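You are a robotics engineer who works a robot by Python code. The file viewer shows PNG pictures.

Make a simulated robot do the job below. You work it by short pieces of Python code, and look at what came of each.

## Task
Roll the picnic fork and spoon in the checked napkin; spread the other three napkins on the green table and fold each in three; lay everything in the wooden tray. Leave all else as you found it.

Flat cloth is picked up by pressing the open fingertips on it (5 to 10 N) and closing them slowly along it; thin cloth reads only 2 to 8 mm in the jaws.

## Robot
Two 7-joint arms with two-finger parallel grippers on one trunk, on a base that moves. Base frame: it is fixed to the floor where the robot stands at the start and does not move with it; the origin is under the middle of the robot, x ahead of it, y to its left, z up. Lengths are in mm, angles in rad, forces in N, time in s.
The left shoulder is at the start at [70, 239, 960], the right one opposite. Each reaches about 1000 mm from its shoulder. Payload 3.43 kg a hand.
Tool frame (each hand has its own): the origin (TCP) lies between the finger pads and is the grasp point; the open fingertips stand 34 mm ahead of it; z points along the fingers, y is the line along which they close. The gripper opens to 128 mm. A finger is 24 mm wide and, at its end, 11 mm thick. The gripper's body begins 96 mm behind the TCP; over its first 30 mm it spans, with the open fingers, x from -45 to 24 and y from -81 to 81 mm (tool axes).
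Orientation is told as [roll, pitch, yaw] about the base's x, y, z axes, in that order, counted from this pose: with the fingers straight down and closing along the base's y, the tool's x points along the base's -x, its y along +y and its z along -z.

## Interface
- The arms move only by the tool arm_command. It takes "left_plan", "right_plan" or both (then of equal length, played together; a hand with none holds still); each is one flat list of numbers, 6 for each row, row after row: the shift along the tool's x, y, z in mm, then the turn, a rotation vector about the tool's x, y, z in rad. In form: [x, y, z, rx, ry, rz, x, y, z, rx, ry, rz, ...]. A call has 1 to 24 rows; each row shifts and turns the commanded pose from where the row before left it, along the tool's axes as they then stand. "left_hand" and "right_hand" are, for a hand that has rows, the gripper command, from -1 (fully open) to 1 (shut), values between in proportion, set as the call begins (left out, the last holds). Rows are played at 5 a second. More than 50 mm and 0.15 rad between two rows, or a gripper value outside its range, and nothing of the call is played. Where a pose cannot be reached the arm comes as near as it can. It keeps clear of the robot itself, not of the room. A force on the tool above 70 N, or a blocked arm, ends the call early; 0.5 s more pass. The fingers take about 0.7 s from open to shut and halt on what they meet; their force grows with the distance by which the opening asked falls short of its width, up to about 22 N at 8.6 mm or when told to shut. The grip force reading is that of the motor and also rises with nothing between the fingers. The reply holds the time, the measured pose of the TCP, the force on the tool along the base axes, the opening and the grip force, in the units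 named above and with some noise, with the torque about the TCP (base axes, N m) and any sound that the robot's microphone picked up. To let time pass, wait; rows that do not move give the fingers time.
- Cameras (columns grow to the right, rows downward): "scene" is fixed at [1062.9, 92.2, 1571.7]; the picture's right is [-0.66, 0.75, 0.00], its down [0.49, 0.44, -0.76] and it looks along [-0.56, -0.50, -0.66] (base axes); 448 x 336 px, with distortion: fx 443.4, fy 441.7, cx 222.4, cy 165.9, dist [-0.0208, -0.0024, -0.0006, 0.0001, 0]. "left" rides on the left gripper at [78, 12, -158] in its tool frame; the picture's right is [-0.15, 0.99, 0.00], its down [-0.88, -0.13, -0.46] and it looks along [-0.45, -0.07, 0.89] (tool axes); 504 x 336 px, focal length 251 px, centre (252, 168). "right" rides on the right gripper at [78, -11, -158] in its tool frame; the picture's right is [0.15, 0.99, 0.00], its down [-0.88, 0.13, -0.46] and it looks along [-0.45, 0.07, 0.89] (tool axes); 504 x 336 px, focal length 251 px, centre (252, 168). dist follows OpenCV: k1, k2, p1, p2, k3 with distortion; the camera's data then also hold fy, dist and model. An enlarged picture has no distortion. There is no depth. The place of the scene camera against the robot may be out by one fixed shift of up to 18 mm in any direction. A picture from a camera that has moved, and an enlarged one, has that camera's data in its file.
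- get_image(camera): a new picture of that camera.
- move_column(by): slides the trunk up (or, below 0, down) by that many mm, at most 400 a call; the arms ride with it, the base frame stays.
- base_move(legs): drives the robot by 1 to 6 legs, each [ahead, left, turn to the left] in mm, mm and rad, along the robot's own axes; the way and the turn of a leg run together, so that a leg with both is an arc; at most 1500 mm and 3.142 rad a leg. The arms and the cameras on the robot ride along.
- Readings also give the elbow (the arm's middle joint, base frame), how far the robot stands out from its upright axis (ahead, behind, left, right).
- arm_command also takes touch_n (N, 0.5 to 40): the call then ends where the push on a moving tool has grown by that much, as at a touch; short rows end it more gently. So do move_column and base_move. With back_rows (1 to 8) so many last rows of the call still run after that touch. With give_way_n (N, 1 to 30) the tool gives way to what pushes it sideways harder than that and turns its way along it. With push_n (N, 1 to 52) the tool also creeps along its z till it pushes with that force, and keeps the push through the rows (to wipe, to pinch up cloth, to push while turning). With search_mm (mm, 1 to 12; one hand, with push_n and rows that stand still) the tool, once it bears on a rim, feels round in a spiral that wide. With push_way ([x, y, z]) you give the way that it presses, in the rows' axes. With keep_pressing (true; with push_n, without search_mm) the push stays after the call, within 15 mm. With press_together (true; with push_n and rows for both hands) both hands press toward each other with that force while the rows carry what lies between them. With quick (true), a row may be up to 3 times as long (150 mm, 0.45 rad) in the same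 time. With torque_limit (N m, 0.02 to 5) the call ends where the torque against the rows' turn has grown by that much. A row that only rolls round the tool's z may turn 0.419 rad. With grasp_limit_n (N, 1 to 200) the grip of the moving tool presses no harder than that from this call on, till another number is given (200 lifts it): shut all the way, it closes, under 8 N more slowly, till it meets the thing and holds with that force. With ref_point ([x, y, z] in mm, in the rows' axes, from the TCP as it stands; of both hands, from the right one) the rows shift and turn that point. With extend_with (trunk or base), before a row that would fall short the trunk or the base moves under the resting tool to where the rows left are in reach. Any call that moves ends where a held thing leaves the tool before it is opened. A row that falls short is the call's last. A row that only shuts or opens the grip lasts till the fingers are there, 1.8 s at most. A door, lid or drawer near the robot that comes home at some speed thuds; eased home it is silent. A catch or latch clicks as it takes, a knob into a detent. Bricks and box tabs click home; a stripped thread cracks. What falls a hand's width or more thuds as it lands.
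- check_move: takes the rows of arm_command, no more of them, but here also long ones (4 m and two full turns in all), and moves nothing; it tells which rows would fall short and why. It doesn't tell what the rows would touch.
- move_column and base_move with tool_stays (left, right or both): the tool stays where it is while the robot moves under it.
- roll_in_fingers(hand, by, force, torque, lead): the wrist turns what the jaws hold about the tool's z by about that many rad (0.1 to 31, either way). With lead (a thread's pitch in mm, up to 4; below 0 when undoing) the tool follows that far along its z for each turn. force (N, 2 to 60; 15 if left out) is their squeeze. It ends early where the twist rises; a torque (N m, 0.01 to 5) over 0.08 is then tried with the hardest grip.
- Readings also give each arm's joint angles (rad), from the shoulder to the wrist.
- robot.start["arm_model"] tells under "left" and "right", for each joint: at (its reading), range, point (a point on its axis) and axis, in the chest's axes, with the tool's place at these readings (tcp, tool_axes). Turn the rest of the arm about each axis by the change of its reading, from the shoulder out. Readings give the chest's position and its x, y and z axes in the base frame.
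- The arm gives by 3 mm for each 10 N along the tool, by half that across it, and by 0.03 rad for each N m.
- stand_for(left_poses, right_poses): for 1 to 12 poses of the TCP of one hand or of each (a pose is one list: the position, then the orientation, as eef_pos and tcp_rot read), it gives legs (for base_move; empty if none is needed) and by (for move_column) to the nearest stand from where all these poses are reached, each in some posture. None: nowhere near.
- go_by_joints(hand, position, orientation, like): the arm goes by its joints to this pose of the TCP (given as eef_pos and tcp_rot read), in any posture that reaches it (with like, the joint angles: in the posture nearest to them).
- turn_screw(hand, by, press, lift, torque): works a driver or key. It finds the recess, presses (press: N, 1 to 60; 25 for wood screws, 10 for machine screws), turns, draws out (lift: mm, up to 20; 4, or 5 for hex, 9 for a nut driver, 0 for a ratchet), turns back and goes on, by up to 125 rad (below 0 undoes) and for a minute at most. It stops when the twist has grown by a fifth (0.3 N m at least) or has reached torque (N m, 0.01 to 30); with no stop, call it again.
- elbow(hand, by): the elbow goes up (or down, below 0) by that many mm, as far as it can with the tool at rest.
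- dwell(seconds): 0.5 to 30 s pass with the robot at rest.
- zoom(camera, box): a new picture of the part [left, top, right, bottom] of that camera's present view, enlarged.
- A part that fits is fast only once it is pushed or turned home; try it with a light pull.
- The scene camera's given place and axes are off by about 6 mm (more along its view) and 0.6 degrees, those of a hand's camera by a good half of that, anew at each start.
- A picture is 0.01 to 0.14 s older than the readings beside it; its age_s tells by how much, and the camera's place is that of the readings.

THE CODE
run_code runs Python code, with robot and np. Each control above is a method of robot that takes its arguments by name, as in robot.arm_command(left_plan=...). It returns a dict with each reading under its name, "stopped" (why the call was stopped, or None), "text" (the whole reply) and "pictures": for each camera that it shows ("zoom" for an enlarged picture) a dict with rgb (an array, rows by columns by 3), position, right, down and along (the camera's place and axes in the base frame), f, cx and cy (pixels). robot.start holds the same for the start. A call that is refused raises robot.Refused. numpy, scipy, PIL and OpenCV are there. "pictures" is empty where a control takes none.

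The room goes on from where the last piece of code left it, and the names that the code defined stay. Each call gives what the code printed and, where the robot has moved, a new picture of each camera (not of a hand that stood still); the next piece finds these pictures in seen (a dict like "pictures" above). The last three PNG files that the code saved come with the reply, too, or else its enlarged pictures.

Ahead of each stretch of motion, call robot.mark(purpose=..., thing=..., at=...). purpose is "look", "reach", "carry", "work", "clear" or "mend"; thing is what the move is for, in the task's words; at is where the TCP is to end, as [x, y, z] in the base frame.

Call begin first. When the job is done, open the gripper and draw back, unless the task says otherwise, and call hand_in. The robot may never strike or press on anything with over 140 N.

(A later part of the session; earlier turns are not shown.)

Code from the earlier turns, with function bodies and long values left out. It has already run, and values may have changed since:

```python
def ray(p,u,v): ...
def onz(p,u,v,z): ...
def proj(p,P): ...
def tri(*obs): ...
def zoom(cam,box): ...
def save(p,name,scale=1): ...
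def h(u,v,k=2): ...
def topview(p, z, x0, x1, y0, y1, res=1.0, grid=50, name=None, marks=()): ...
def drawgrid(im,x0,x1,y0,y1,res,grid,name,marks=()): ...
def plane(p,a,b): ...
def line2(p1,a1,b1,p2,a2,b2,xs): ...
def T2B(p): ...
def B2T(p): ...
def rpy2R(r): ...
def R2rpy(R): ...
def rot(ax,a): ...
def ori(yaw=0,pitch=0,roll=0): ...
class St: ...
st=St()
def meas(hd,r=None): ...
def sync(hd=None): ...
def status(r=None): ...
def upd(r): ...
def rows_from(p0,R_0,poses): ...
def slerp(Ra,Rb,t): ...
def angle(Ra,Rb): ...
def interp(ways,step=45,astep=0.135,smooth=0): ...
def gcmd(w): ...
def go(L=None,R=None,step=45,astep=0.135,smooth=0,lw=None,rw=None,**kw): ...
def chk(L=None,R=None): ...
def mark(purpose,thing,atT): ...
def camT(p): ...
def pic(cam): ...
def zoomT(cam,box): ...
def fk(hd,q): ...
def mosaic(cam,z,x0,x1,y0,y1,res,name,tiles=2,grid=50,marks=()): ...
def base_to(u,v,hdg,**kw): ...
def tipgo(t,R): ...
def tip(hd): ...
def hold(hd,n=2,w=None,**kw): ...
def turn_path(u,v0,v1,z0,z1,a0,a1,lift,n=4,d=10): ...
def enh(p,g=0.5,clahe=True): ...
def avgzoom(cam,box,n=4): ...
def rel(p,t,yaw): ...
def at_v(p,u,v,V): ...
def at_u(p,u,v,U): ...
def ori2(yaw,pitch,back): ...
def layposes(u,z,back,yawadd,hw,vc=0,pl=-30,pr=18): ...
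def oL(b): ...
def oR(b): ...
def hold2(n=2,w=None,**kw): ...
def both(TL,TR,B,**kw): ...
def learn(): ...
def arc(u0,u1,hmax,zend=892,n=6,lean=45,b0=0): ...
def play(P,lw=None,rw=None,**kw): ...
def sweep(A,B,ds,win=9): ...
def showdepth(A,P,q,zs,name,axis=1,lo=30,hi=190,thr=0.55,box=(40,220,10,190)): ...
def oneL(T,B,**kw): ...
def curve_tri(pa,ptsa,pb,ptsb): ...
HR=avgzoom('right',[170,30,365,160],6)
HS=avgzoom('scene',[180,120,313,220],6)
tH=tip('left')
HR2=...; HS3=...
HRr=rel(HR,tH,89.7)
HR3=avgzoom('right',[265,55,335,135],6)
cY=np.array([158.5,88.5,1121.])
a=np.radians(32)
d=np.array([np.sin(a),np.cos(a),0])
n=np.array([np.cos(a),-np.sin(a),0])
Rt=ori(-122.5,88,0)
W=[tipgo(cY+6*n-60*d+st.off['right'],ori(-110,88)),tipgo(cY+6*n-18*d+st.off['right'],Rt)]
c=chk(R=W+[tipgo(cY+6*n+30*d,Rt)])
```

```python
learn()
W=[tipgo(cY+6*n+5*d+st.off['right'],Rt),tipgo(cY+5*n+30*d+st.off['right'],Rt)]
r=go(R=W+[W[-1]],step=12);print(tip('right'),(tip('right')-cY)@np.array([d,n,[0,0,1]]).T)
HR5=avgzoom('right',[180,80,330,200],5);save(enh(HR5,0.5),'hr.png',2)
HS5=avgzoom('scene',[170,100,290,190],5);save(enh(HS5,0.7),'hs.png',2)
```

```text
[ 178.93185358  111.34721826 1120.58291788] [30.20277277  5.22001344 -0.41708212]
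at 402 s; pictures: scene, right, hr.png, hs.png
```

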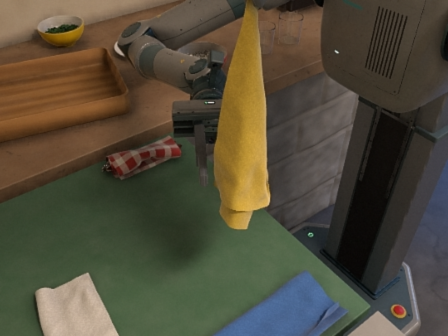

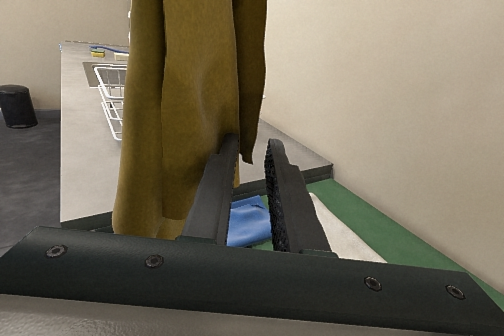

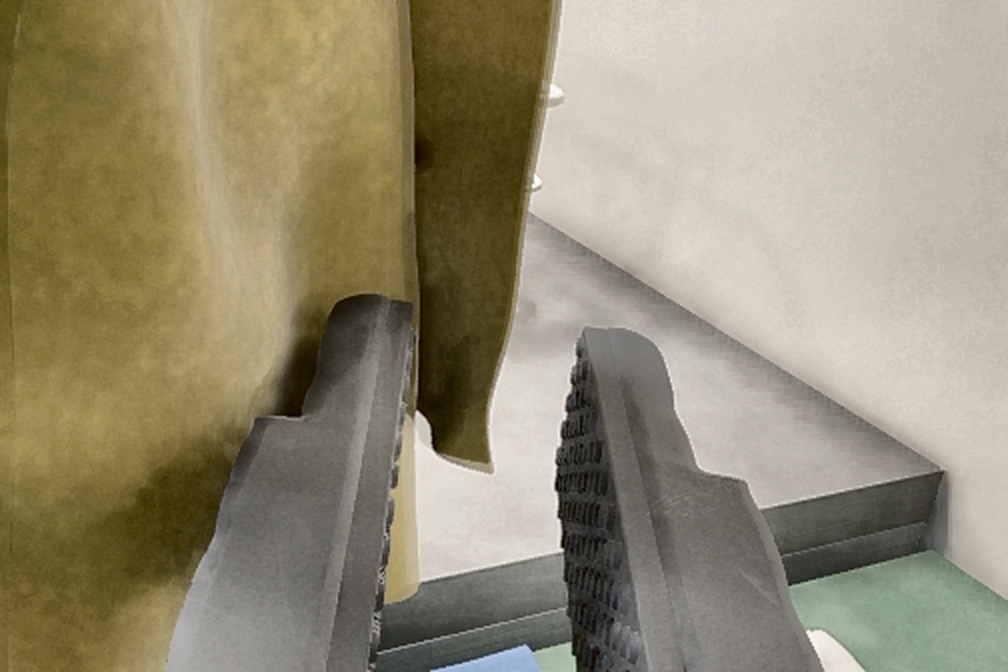

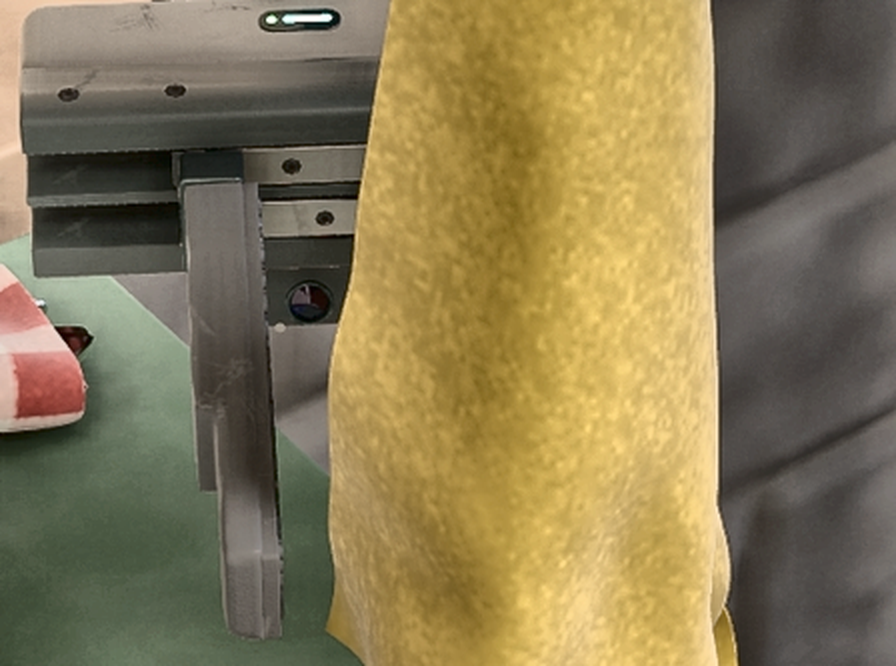

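```python
X,e=tri((HR5,*h(492,470)),(HS5,*h(328,628)));print(X,e)
p,Rr=meas('right');print('in tool frame from tip',(X-tip('right'))@Rr)
```

```text
[ 178.42359599  107.23010235 1107.02885436] [0.8938424693105703, 0.8938424693106203]
in tool frame from tip [-13.70355202   1.74694861  -3.17528577]
at 402 s; pictures: none, as the robot has not moved
```

```python
def PT(al,nn,dz): return tipgo(cY+nn*n+al*d+[0,0,dz]+st.off['right'],Rt)
W=[PT(30,8,18),PT(31,11,-4),PT(32,13,0)]
r=go(R=W+[W[-1]],step=12)
HR5=avgzoom('right',[180,80,330,200],5);save(enh(HR5,0.5),'hr.png',2)
HS5=avgzoom('scene',[170,110,290,200],5);save(enh(HS5,0.7),'hs.png',2)
```

```text
at 404 s; pictures: scene, right, hr.png, hs.png
```

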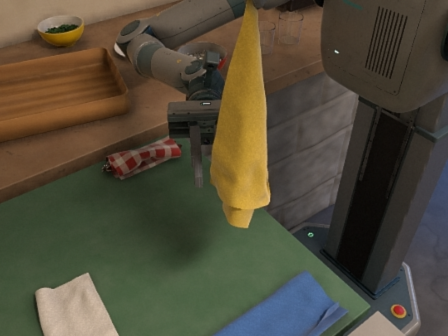

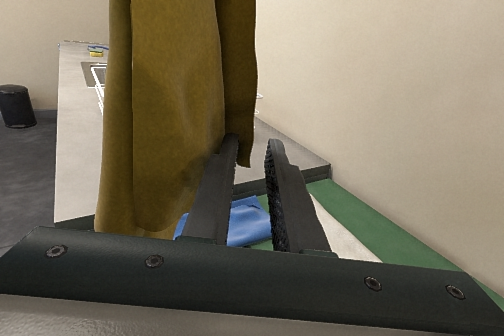

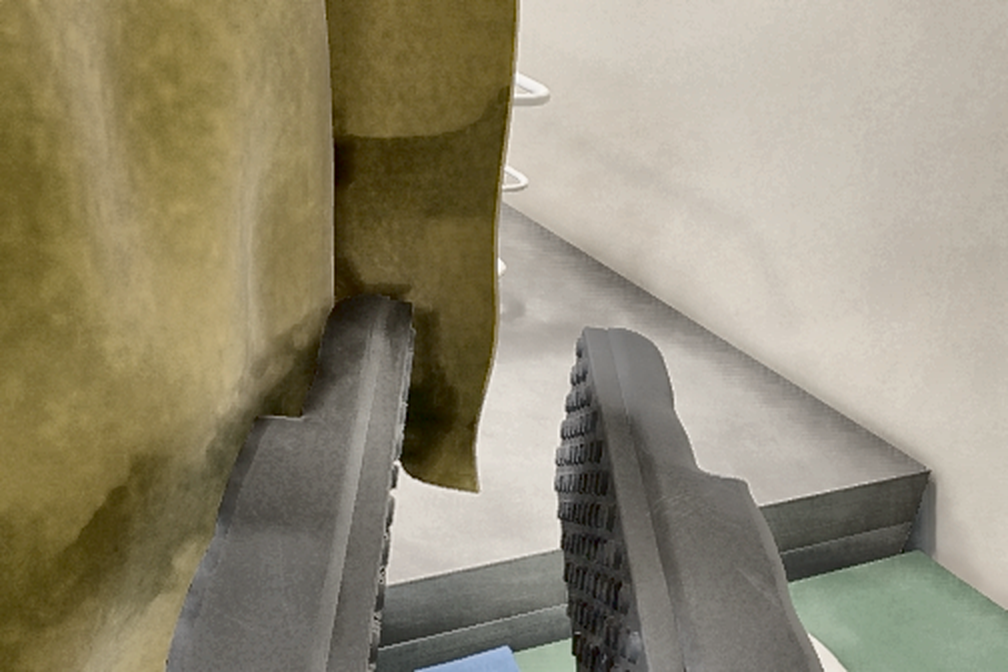

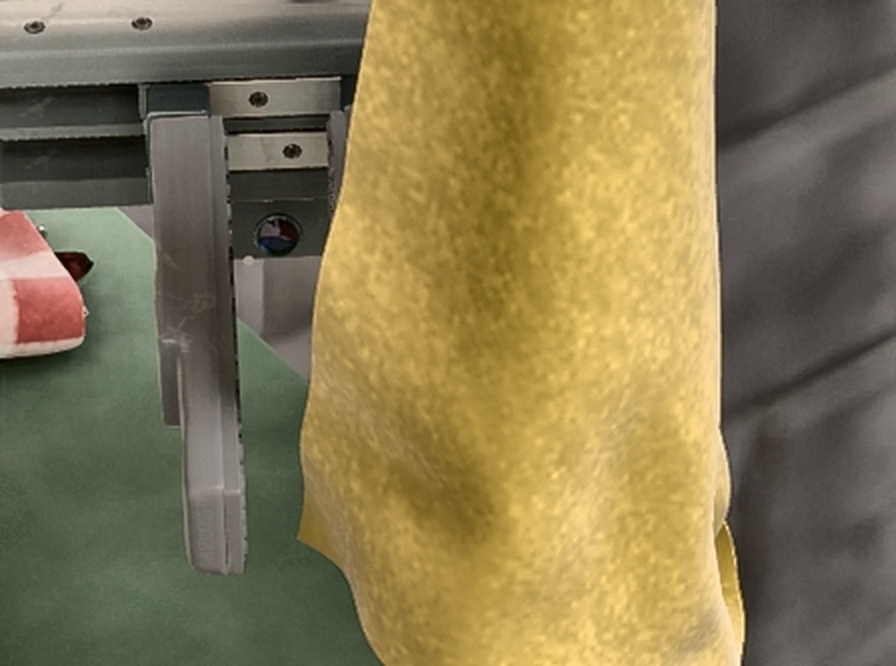

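```python
X,e=tri((HR5,*h(478,490)),(HS5,*h(299,539)));print(X,e)
p,Rr=meas('right');print('in tool frame from tip',(X-tip('right'))@Rr, tip('right'))
```

```text
[ 180.86273893  100.44726004 1107.37563376] [0.7836625960326352, 0.7836625960326463]
in tool frame from tip [-13.9214526   -0.21465732  -9.66512392] [ 186.52873009  108.9751763  1120.88262191]
at 404 s; pictures: none, as the robot has not moved
```

```python
def PT2(u,v,z,y): return tipgo(np.array([u,v,z])+st.off['right'],ori(y,88))
W=[PT2(187.5,112,1135,-110),PT2(188,115,1119,-98),PT2(188,117,1121,-95)]
r=go(R=W+[W[-1]],step=12,astep=0.1)
HR5=avgzoom('right',[180,80,330,200],5);save(enh(HR5,0.5),'hr.png',2)
HS5=avgzoom('scene',[170,110,290,200],5);save(enh(HS5,0.7),'hs.png',2)
```

```text
at 406 s; pictures: scene, right, hr.png, hs.png
```

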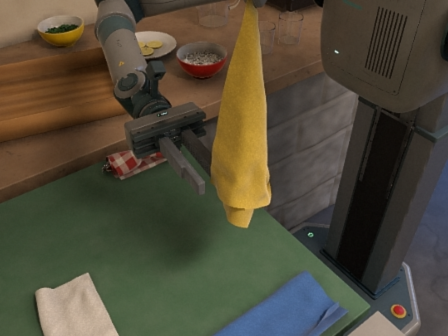

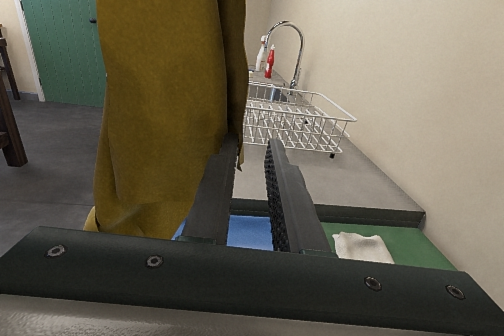

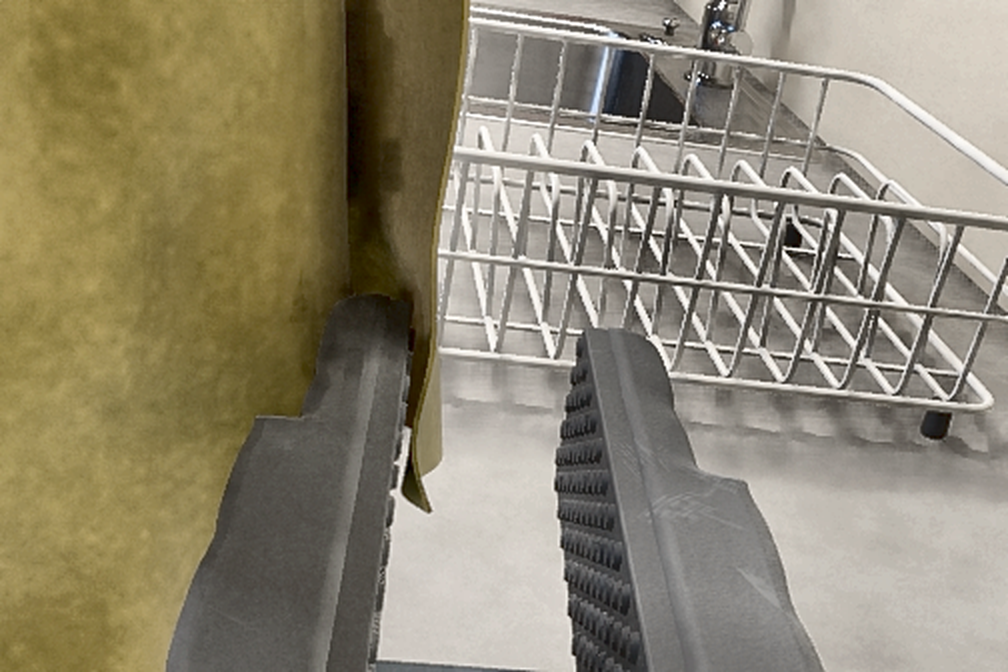

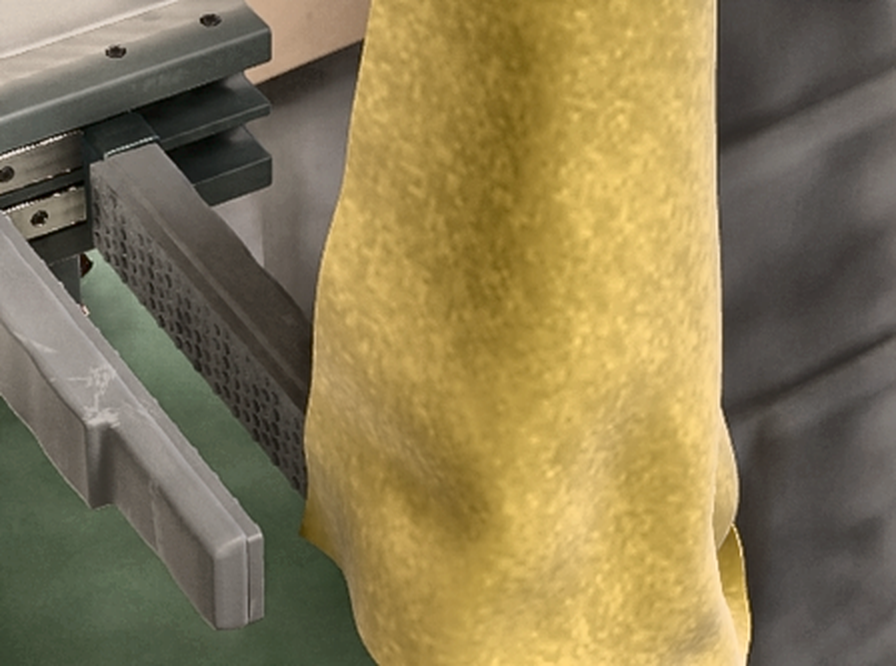

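```python
X,e=tri((HR5,*h(430,512)),(HS5,*h(300,537)));p,Rr=meas('right');print((X-tip('right'))@Rr)
r=go(R=[PT2(187,122,1121,-94)]+[PT2(185,123,1121,-94)]*5,rw=0,grasp_limit_n=20);status()
HR5=avgzoom('right',[180,80,330,200],3);save(enh(HR5,0.5),'hr.png',2)
HS5=avgzoom('scene',[170,110,290,200],3);save(enh(HS5,0.7),'hs.png',2)
```

```text
[-14.56916334  -6.46498834 -16.50362375]
L T [ 129.1  114.7 1404.9] rpy [  -0.1  -30.4 -165.1] w 2.0 F [ 0.4  1.  -1.3] gf 21.8 elb [ -41.  336. 1589.] q [ 2.5   0.23 -2.32  1.26 -0.17  1.87  0.97] cmd-err [-2.7 -0.3 -0.5]
R T [ 182.9   88.8 1122.5] rpy [ -1.3  87.5 -95.5] w 1.8 F [ 0.9  0.2 -0.1] gf 21.8 elb [  38. -457. 1188.] q [ 1.37  0.67 -1.65  1.94  0.19  0.22 -2.01] cmd-err [-0.8 -0.5  3.8]
t 407.0 base T [-378.   26.] -0.2 chest z 1262.5 stopped None
at 407 s; pictures: scene, right, hr.png, hs.png
```

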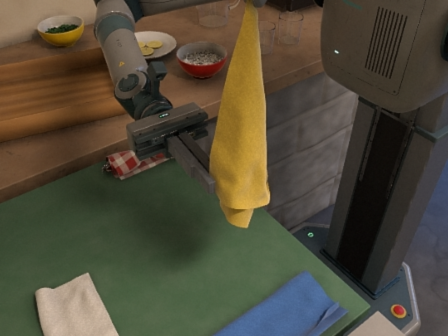

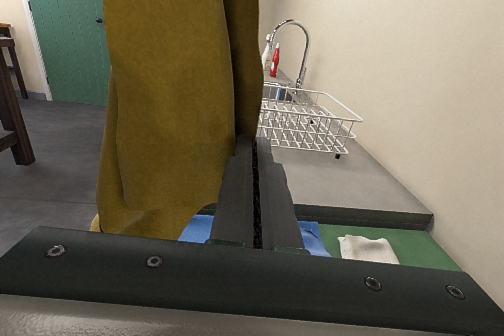

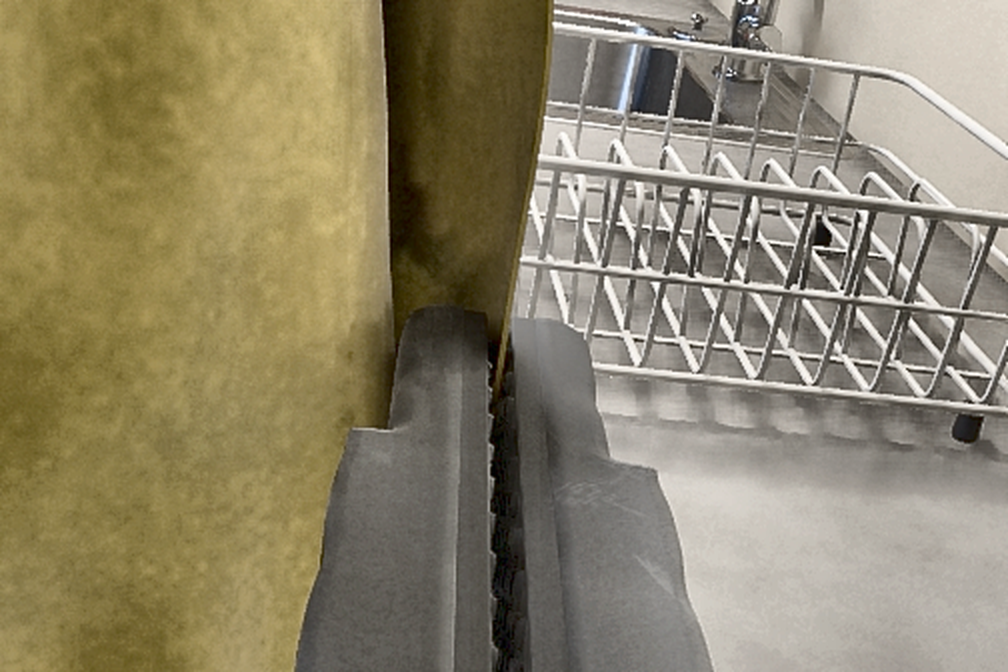

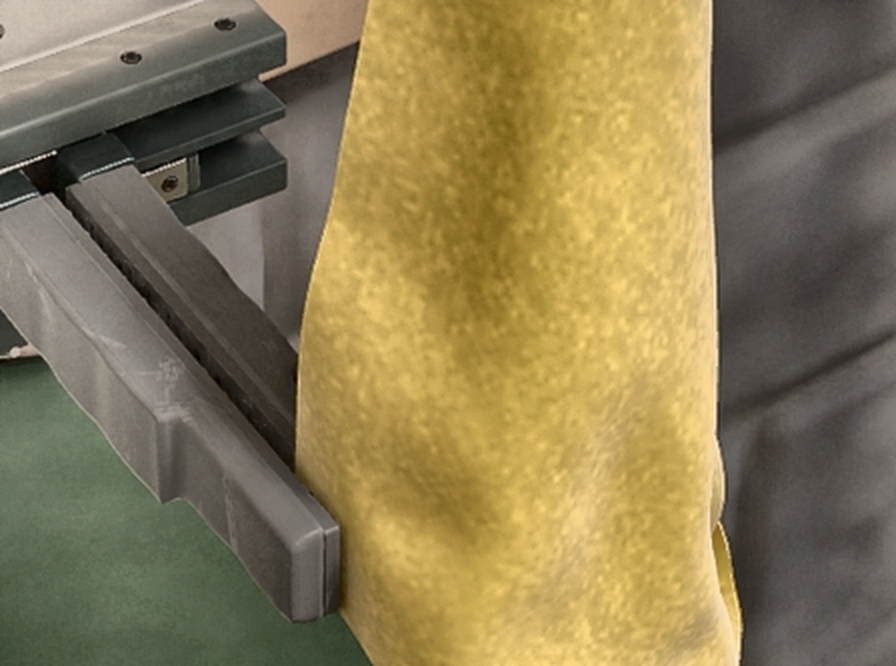

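```python
status()
print(tip('left'),tip('right'),np.linalg.norm(tip('left')-tip('right')))
tl0,tr0=tip('left'),tip('right')
WL=[];WR=[]
for k,(ang,D,cu,cv,cz,yl,pl,yr,pr) in enumerate([(12,262,140,95,1248,165,-28,-93,78),(32,262,120,65,1246,130,-24,-91,62),(55,264,100,35,1243,103,-18,-90,44),(75,266,80,12,1241,92,-13,-90,28),(90,268,60,0,1240,90,-10,-90,18)]):
    a=np.radians(ang);du=[-60,-38,-18,-5,0][k];Dp=np.sqrt(D*D-du*du)
    v=np.array([du,Dp*np.sin(a),Dp*np.cos(a)])/2;c=np.array([cu,cv,cz])
    WL.append(tipgo(c+v,ori(yl,pl)));WR.append(tipgo(c-v,ori(yr,pr)));print(np.round(c+v),np.round(c-v))
c=chk(L=WL,R=WR)
```

```text
L T [ 129.1  114.7 1404.9] rpy [  -0.1  -30.4 -165.1] w 2.0 F [ 0.4  1.  -1.3] gf 21.8 elb [ -41.  336. 1589.] q [ 2.5   0.23 -2.32  1.26 -0.17  1.87  0.97] cmd-err [-2.7 -0.3 -0.5]
R T [ 182.9   88.8 1122.5] rpy [ -1.3  87.5 -95.5] w 1.8 F [ 0.9  0.2 -0.1] gf 21.8 elb [  38. -457. 1188.] q [ 1.37  0.67 -1.65  1.94  0.19  0.22 -2.01] cmd-err [-0.8 -0.5  3.8]
t 407.0 base T [-378.   26.] -0.2 chest z 1262.5 stopped None
[ 112.42906042  110.29885866 1375.58182104] [ 185.36085375  122.62667629 1121.0117946 ] 265.09794402710577
[ 110.  122. 1373.] [ 170.   68. 1123.]
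[ 101.  134. 1356.] [ 139.   -4. 1136.]
[  91.  143. 1319.] [ 109.  -73. 1167.]
[  78.  140. 1275.] [  82. -116. 1207.]
[  60.  134. 1240.] [  60. -134. 1240.]
every row is in reach
at 407 s; pictures: scene
```

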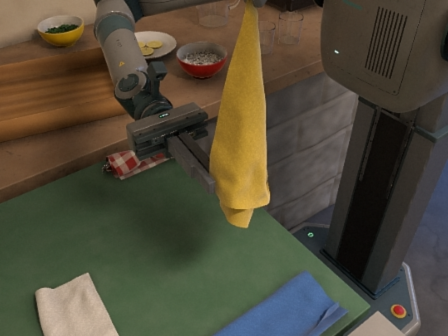

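```python
dz=[8,25,35,25,10]
WL=[(p+[0,0,z],R_) for (p,R_),z in zip(WL,dz)];WR=[(p+[0,0,z],R_) for (p,R_),z in zip(WR,dz)]
mark('work','yellow napkin',WR[-1][0])
c=chk(L=WL,R=WR)
if 'every row' in c['text']:
    r=go(L=WL+[WL[-1]]*2,R=WR+[WR[-1]]*2,step=35,astep=0.125,smooth=1);status();learn()
    print(tip('left'),tip('right'))
    save(enh(avgzoom('scene',[130,0,400,280],3),0.7),'hs.png',2)
    save(enh(pic('left'),0.7),'l.png',2);save(enh(pic('right'),0.7),'r.png',2)
```

```text
every row is in reach
L T [  61.4  128.1 1283.9] rpy [  0.3 -10.1  90.3] w 2.0 F [ 0.9  0.7 -0.5] gf 22.3 elb [ -49.  404. 1574.] q [ 2.47  0.41 -1.95  1.98 -0.83  1.5  -0.25] cmd-err [-1.4  0.  -0.4]
R T [  59.3 -142.4 1278.9] rpy [  0.2  17.8 -90. ] w 1.8 F [0.4 0.3 0.4] gf 22.3 elb [-159. -466. 1580.] q [ 2.76  0.67 -2.41  2.12 -0.58  1.03 -0.71] cmd-err [ 0.7 -2.1  3.4]
t 411.7 base T [-378.   26.] -0.2 chest z 1263.6 stopped None
[  61.22172314  134.02458191 1250.42565253] [  59.43272054 -131.97373666 1246.53119247]
at 414 s; pictures: scene, right, left, hs.png, l.png, r.png
```

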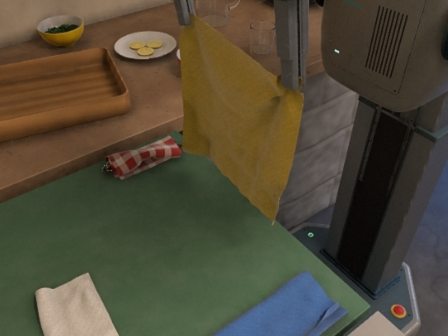

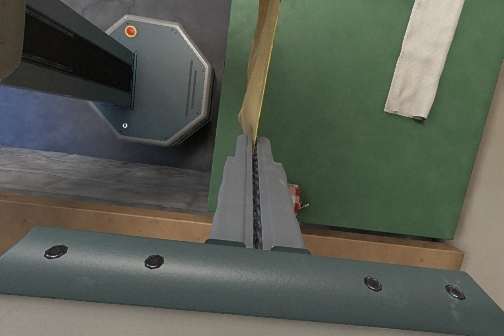

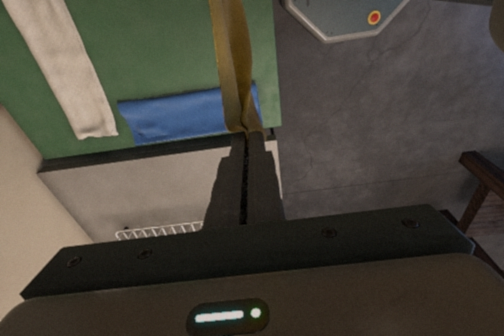

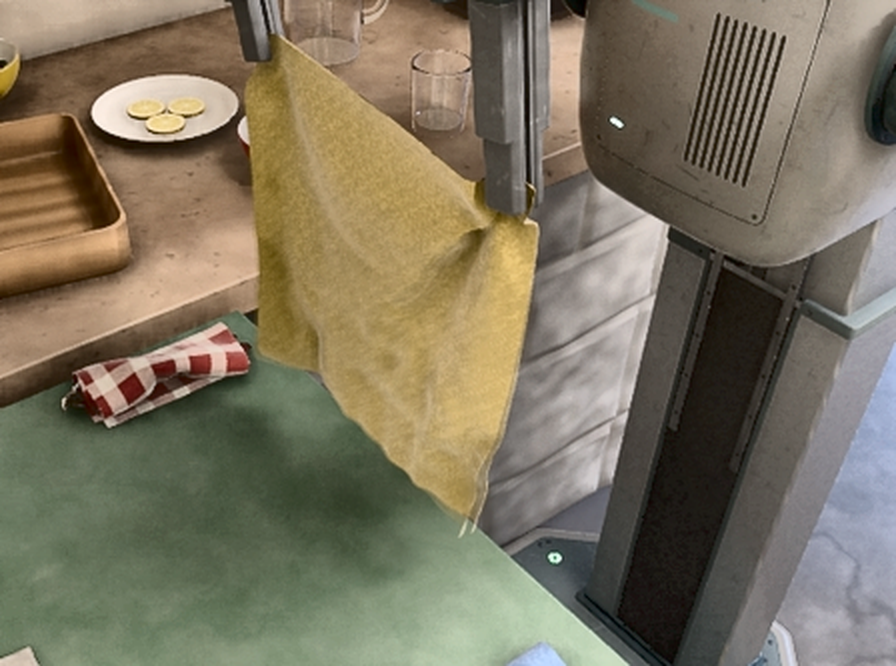

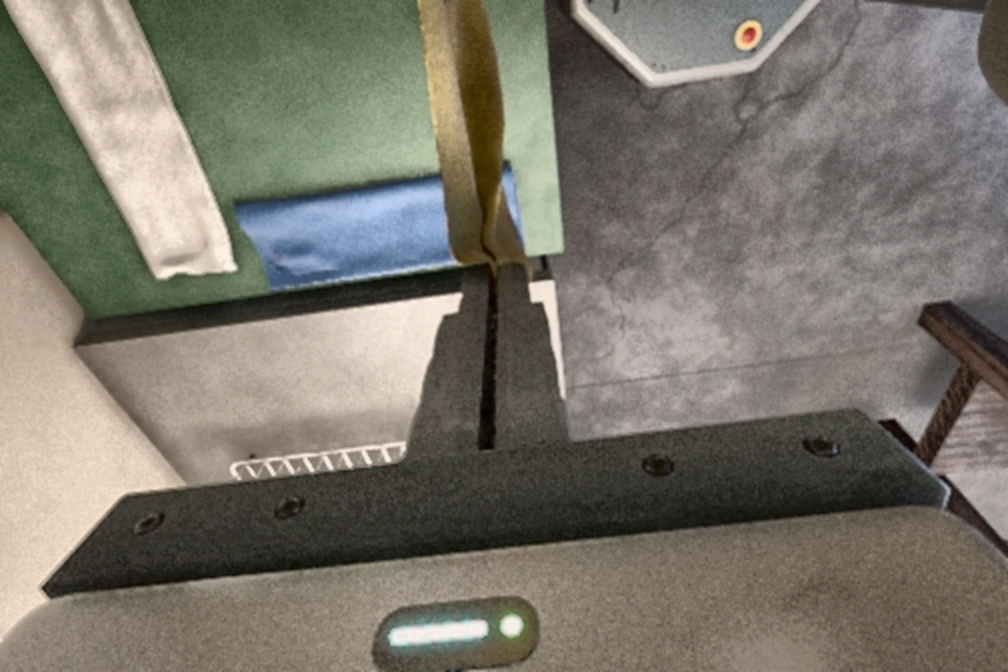

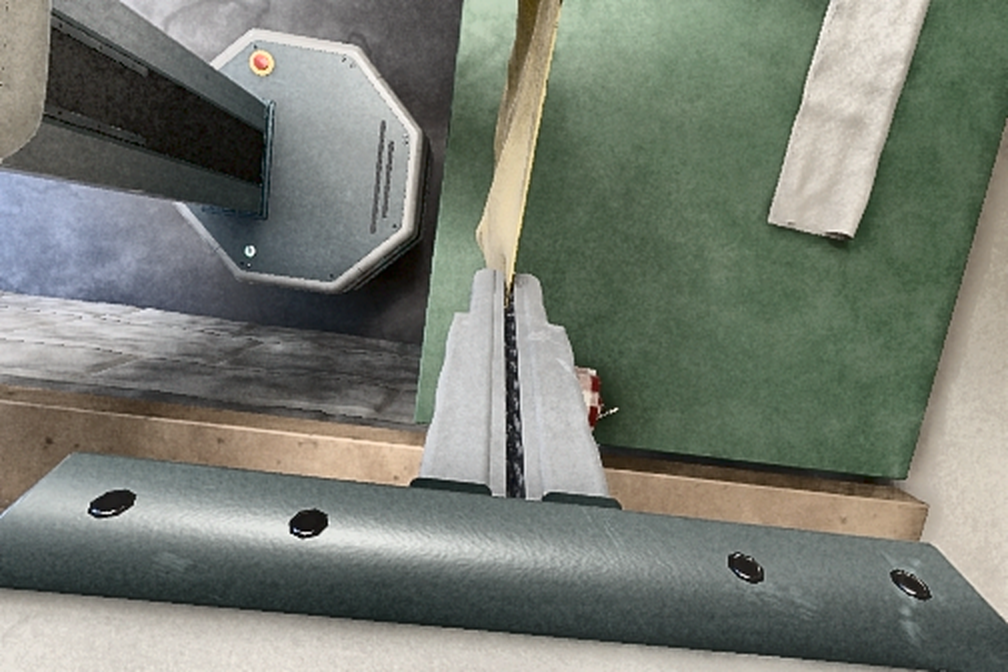

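```python
save(enh(avgzoom('scene',[262,60,322,110],5),0.7),'hs.png',2)
save(enh(avgzoom('left',[195,85,295,155],5),0.55),'l.png',2)
save(enh(pic('scene'),0.7),'s.png',2)
```

```text
at 414 s; pictures: hs.png, l.png, s.png
```

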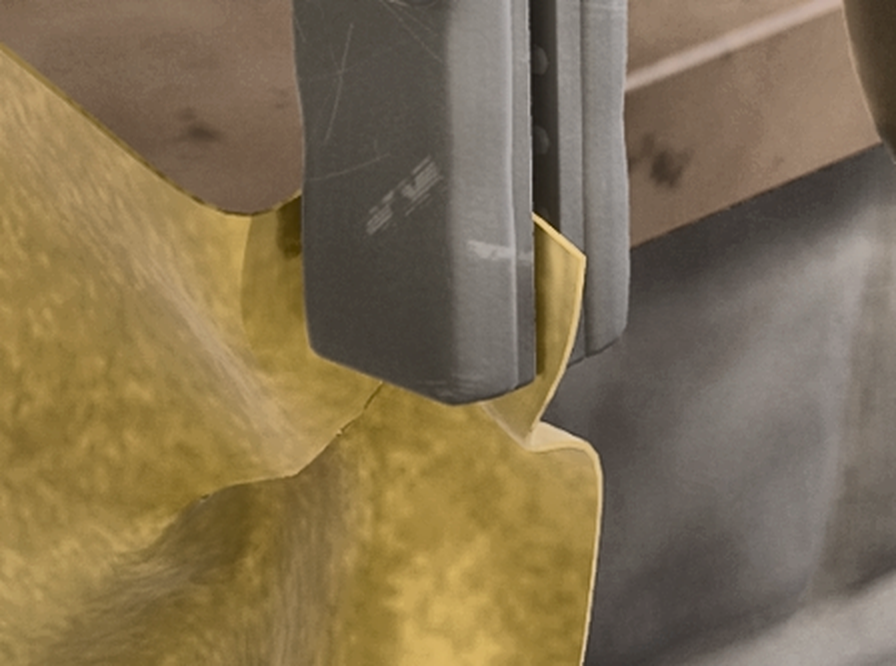

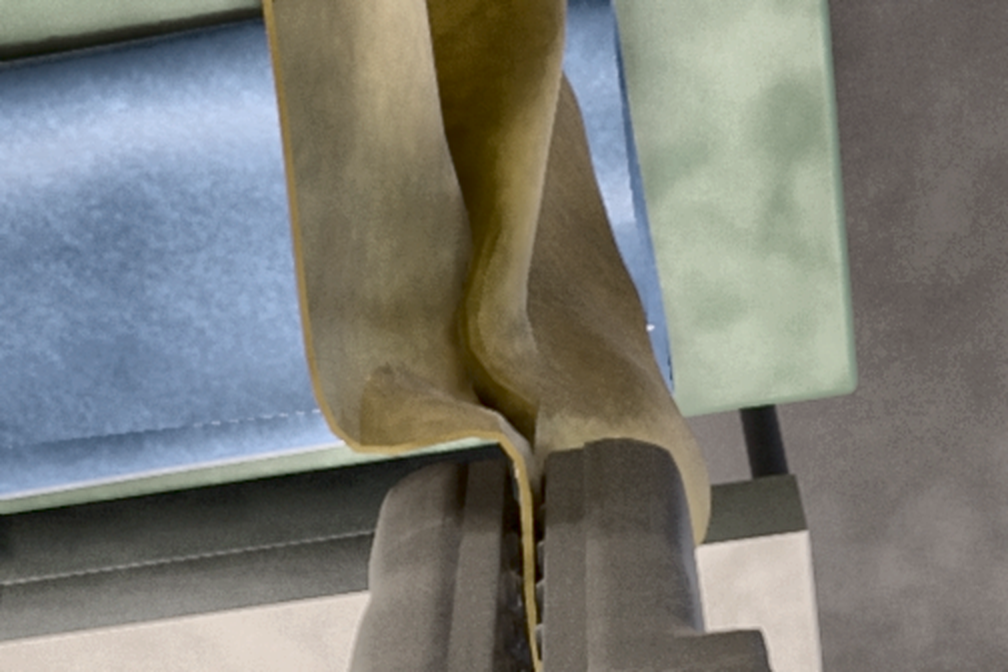

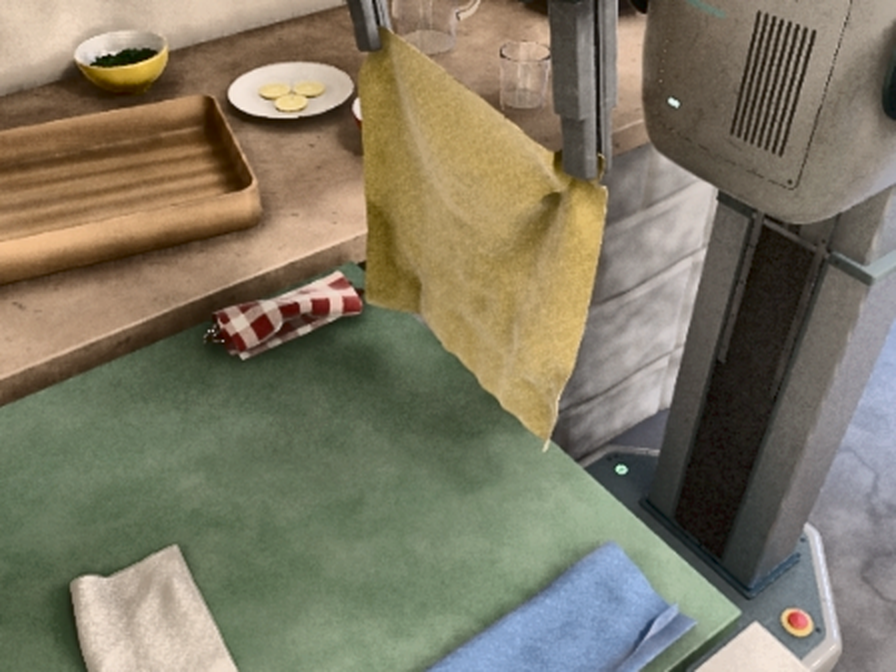

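```python
def lay2(u,z,back,ya,hw,pl=-10,pr=18):
    return tipgo(np.array([u,hw,z])+st.off['left'],ori2(90+ya*0.3,pl,back)),tipgo(np.array([u,-hw,z])+st.off['right'],ori2(-90-ya,pr,back))
P=[lay2(-15,1215,8,0,139),lay2(-25,1070,15,0,140),lay2(60,975,22,5,140),lay2(180,920,22,12,140),lay2(308,895,20,20,140)]
WL=[p[0] for p in P];WR=[p[1] for p in P]
mark('work','yellow napkin',WR[-1][0])
c=chk(L=WL,R=WR)
if 'every row' in c['text']:
    r=go(L=WL,R=WR,step=32,astep=0.1,smooth=1);status();learn()
    mosaic('scene',882,-40,420,-260,260,0.55,'m.png',tiles=2)
```

```text
every row is in reach
L T [318.4 132.4 924.6] rpy [ 20.7 -11.1  92.1] w 2.0 F [-0.1 -2.5 -0.2] gf 22.3 elb [ 119.  254. 1253.] q [ 1.59  0.05 -2.15  0.75 -1.05  1.6  -0.9 ] cmd-err [0.2 1.8 1.2]
R T [ 315.3 -151.2  926.8] rpy [ -19.2   10.3 -114.9] w 1.8 F [-0.3  3.5  0.7] gf 21.8 elb [  89. -375. 1275.] q [ 1.64  0.44 -2.08  1.13 -0.89  1.21 -0.7 ] cmd-err [ 1.1 -0.8  3.3]
t 419.2 base T [-378.   26.] -0.2 chest z 1262.3 stopped None
at 419 s; pictures: scene, right, left, m.png
```

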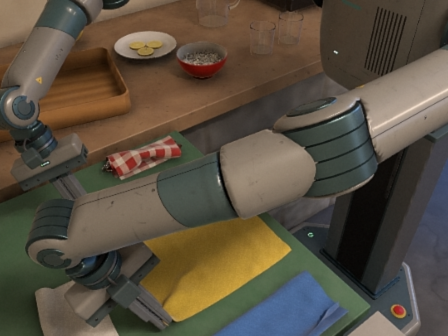

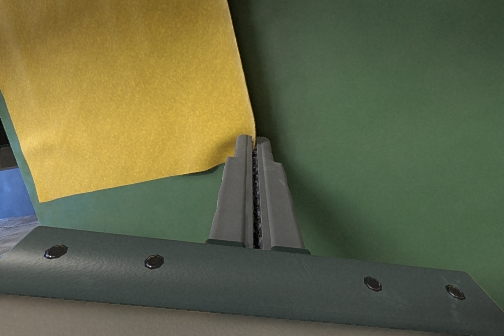

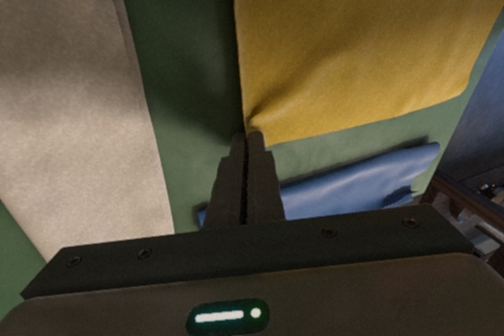

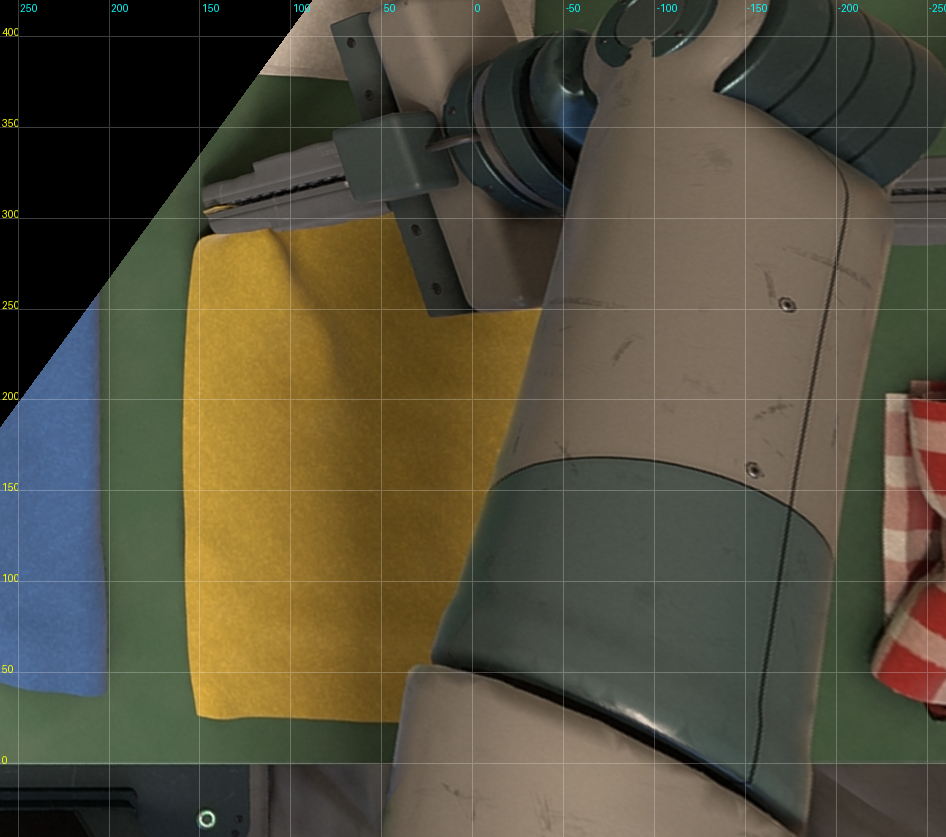

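```python
P=[lay2(309,894,21,20,139),lay2(312,894,22,20,139),lay2(322,898,22,20,143),lay2(337,906,22,20,149),lay2(325,975,15,14,150)]
WL=[p[0] for p in P];WR=[p[1] for p in P]
mark('clear','yellow napkin',WR[-1][0])
c=chk(L=WL,R=WR)
if 'every row' in c['text']:
    r=go(L=WL,R=WR,step=40,lw=18,rw=18,grasp_limit_n=200);status();learn()
    FL=mosaic('left',882,-10,380,-200,200,0.42,'ml.png',tiles=2)
    FR=mosaic('right',882,-10,380,-200,200,0.42,'mr.png',tiles=2)
```

```text
left hand would fall short: row 4 (row 4: the arm is stretched; short by 10.0 mm and 0.0 rad; another posture of the arm reaches the last pose; with extend_with the robot looks for a place from which the rows are in reach)
at 419 s; pictures: scene
```

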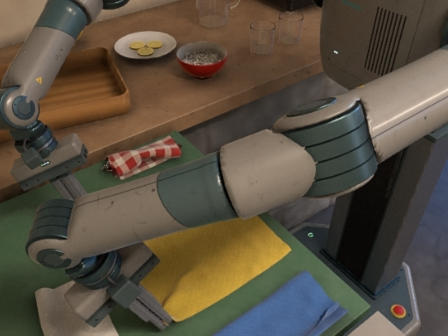

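```python
P=[lay2(309,894,20,20,139),lay2(312,894,20,20,139),lay2(322,898,18,20,143,-7),lay2(337,906,15,20,149,-4),lay2(325,975,10,14,150,0)]
WL=[p[0] for p in P];WR=[p[1] for p in P]
mark('clear','yellow napkin',WR[-1][0])
c=chk(L=WL,R=WR)
if 'every row' in c['text']:
    r=go(L=WL,R=WR,step=40,lw=18,rw=18,grasp_limit_n=200);status();learn()
    FL=mosaic('left',882,-10,380,-200,200,0.42,'ml.png',tiles=2)
    FR=mosaic('right',882,-10,380,-200,200,0.42,'mr.png',tiles=2)
```

```text
every row is in reach
L T [ 331.1  152.4 1009.6] rpy [10.4 -0.9 94. ] w 17.9 F [ 0.3  0.4 -0.5] gf 0.0 elb [ 105.  348. 1332.] q [ 1.77  0.27 -2.07  1.11 -1.07  1.41 -0.79] cmd-err [ 0.  -0.6  0.1]
R T [ 329.4 -160.5 1007.8] rpy [ -10.1   15.3 -106.9] w 17.8 F [-0.1 -0.2  0.3] gf 0.1 elb [  70. -404. 1332.] q [ 1.79  0.52 -2.08  1.28 -0.94  1.15 -0.75] cmd-err [-0.2 -0.5  2.7]
t 421.7 base T [-378.   26.] -0.2 chest z 1262.0 stopped None
at 422 s; pictures: scene, right, left, ml.png, mr.png
```

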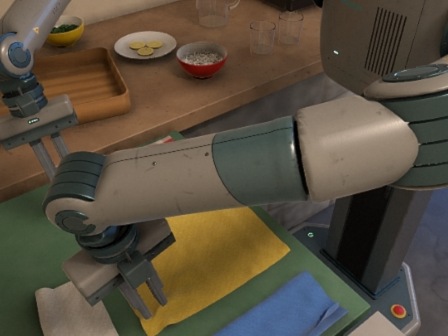

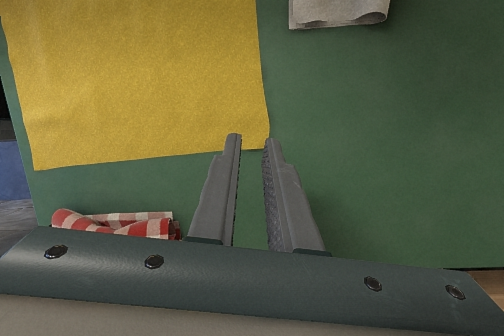

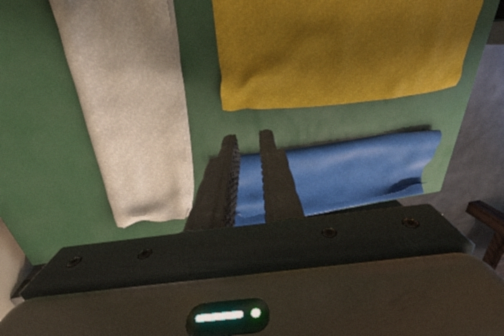

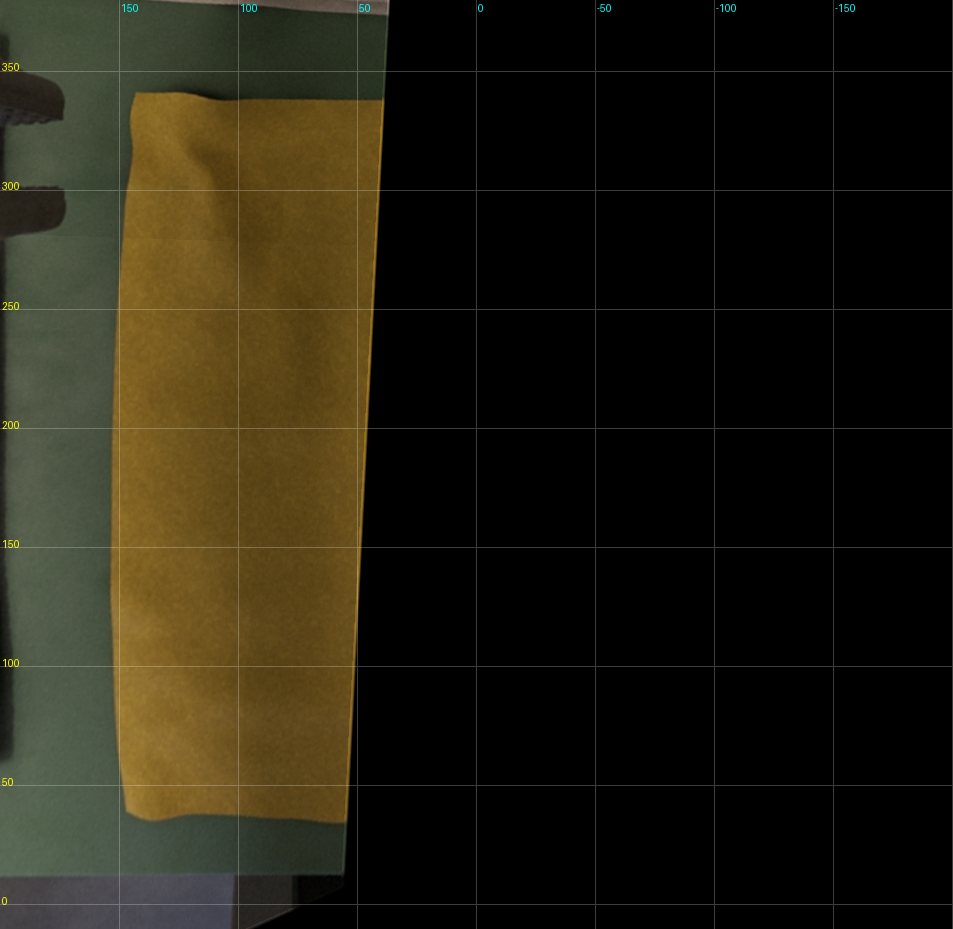

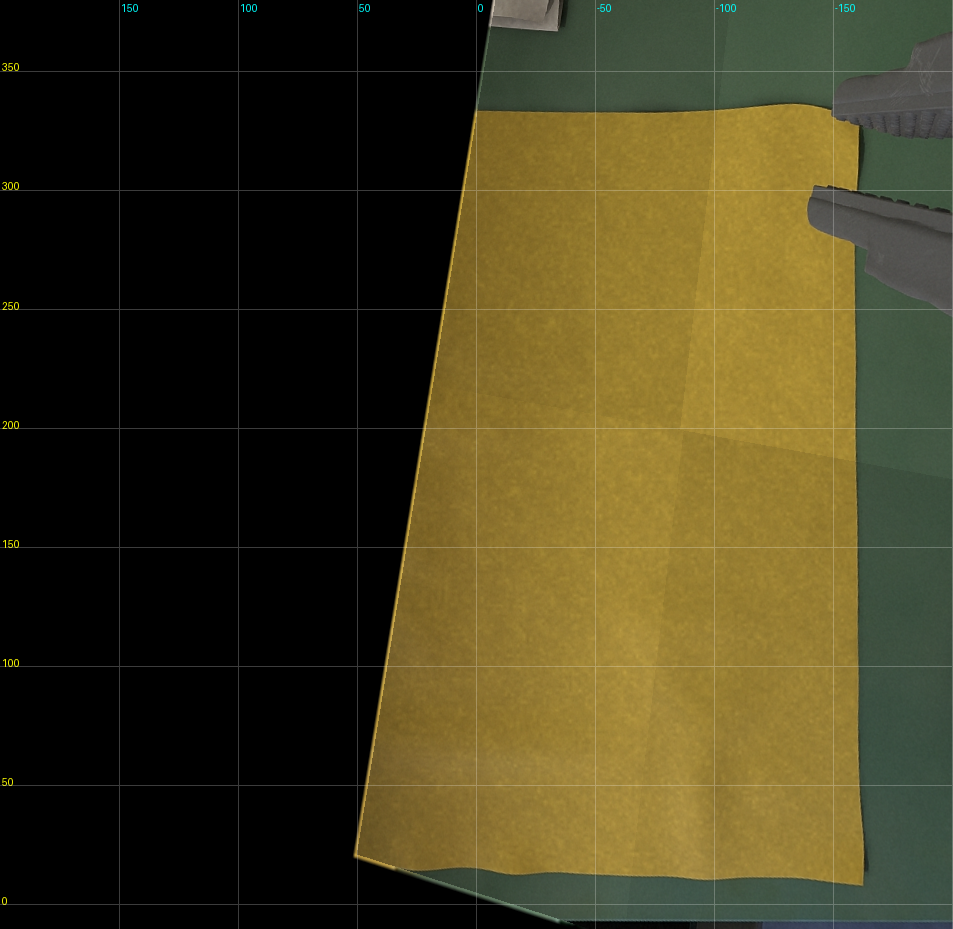

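```python
mark('reach','yellow napkin',[328,130,915])
r=both([[328,130,925]],[[323,-147,925]],[1.5],lw=40,rw=40,grasp_limit_n=200,astep=0.1);
r=hold2(2);status();learn()
mosaic('left',881.5,270,390,60,180,0.16,'ml.png',tiles=1,grid=10)
mosaic('right',881.5,270,390,-200,-80,0.16,'mr.png',tiles=1,grid=10)
mosaic('scene',882,-40,420,-260,260,0.55,'m.png',tiles=2);
```

```text
L T [329.8 130.4 958.8] rpy [ 1.9 -0.1 89.9] w 39.9 F [0.8 0.3 0. ] gf 0.1 elb [ 106.  349. 1323.] q [ 1.75  0.27 -2.13  1.26 -1.2   1.18 -0.71] cmd-err [-0.9 -1.1  0.3]
R T [ 324.2 -146.4  958.3] rpy [ -1.4  -0.4 -90.2] w 39.8 F [-0.2 -0.5  1.9] gf 0.1 elb [  92. -347. 1340.] q [ 1.81  0.37 -2.21  1.35 -1.19  1.12 -0.75] cmd-err [-0.4 -1.1  3.4]
t 424.5 base T [-378.   26.] -0.2 chest z 1263.1 stopped None
at 425 s; pictures: scene, right, left, ml.png, mr.png, m.png
```

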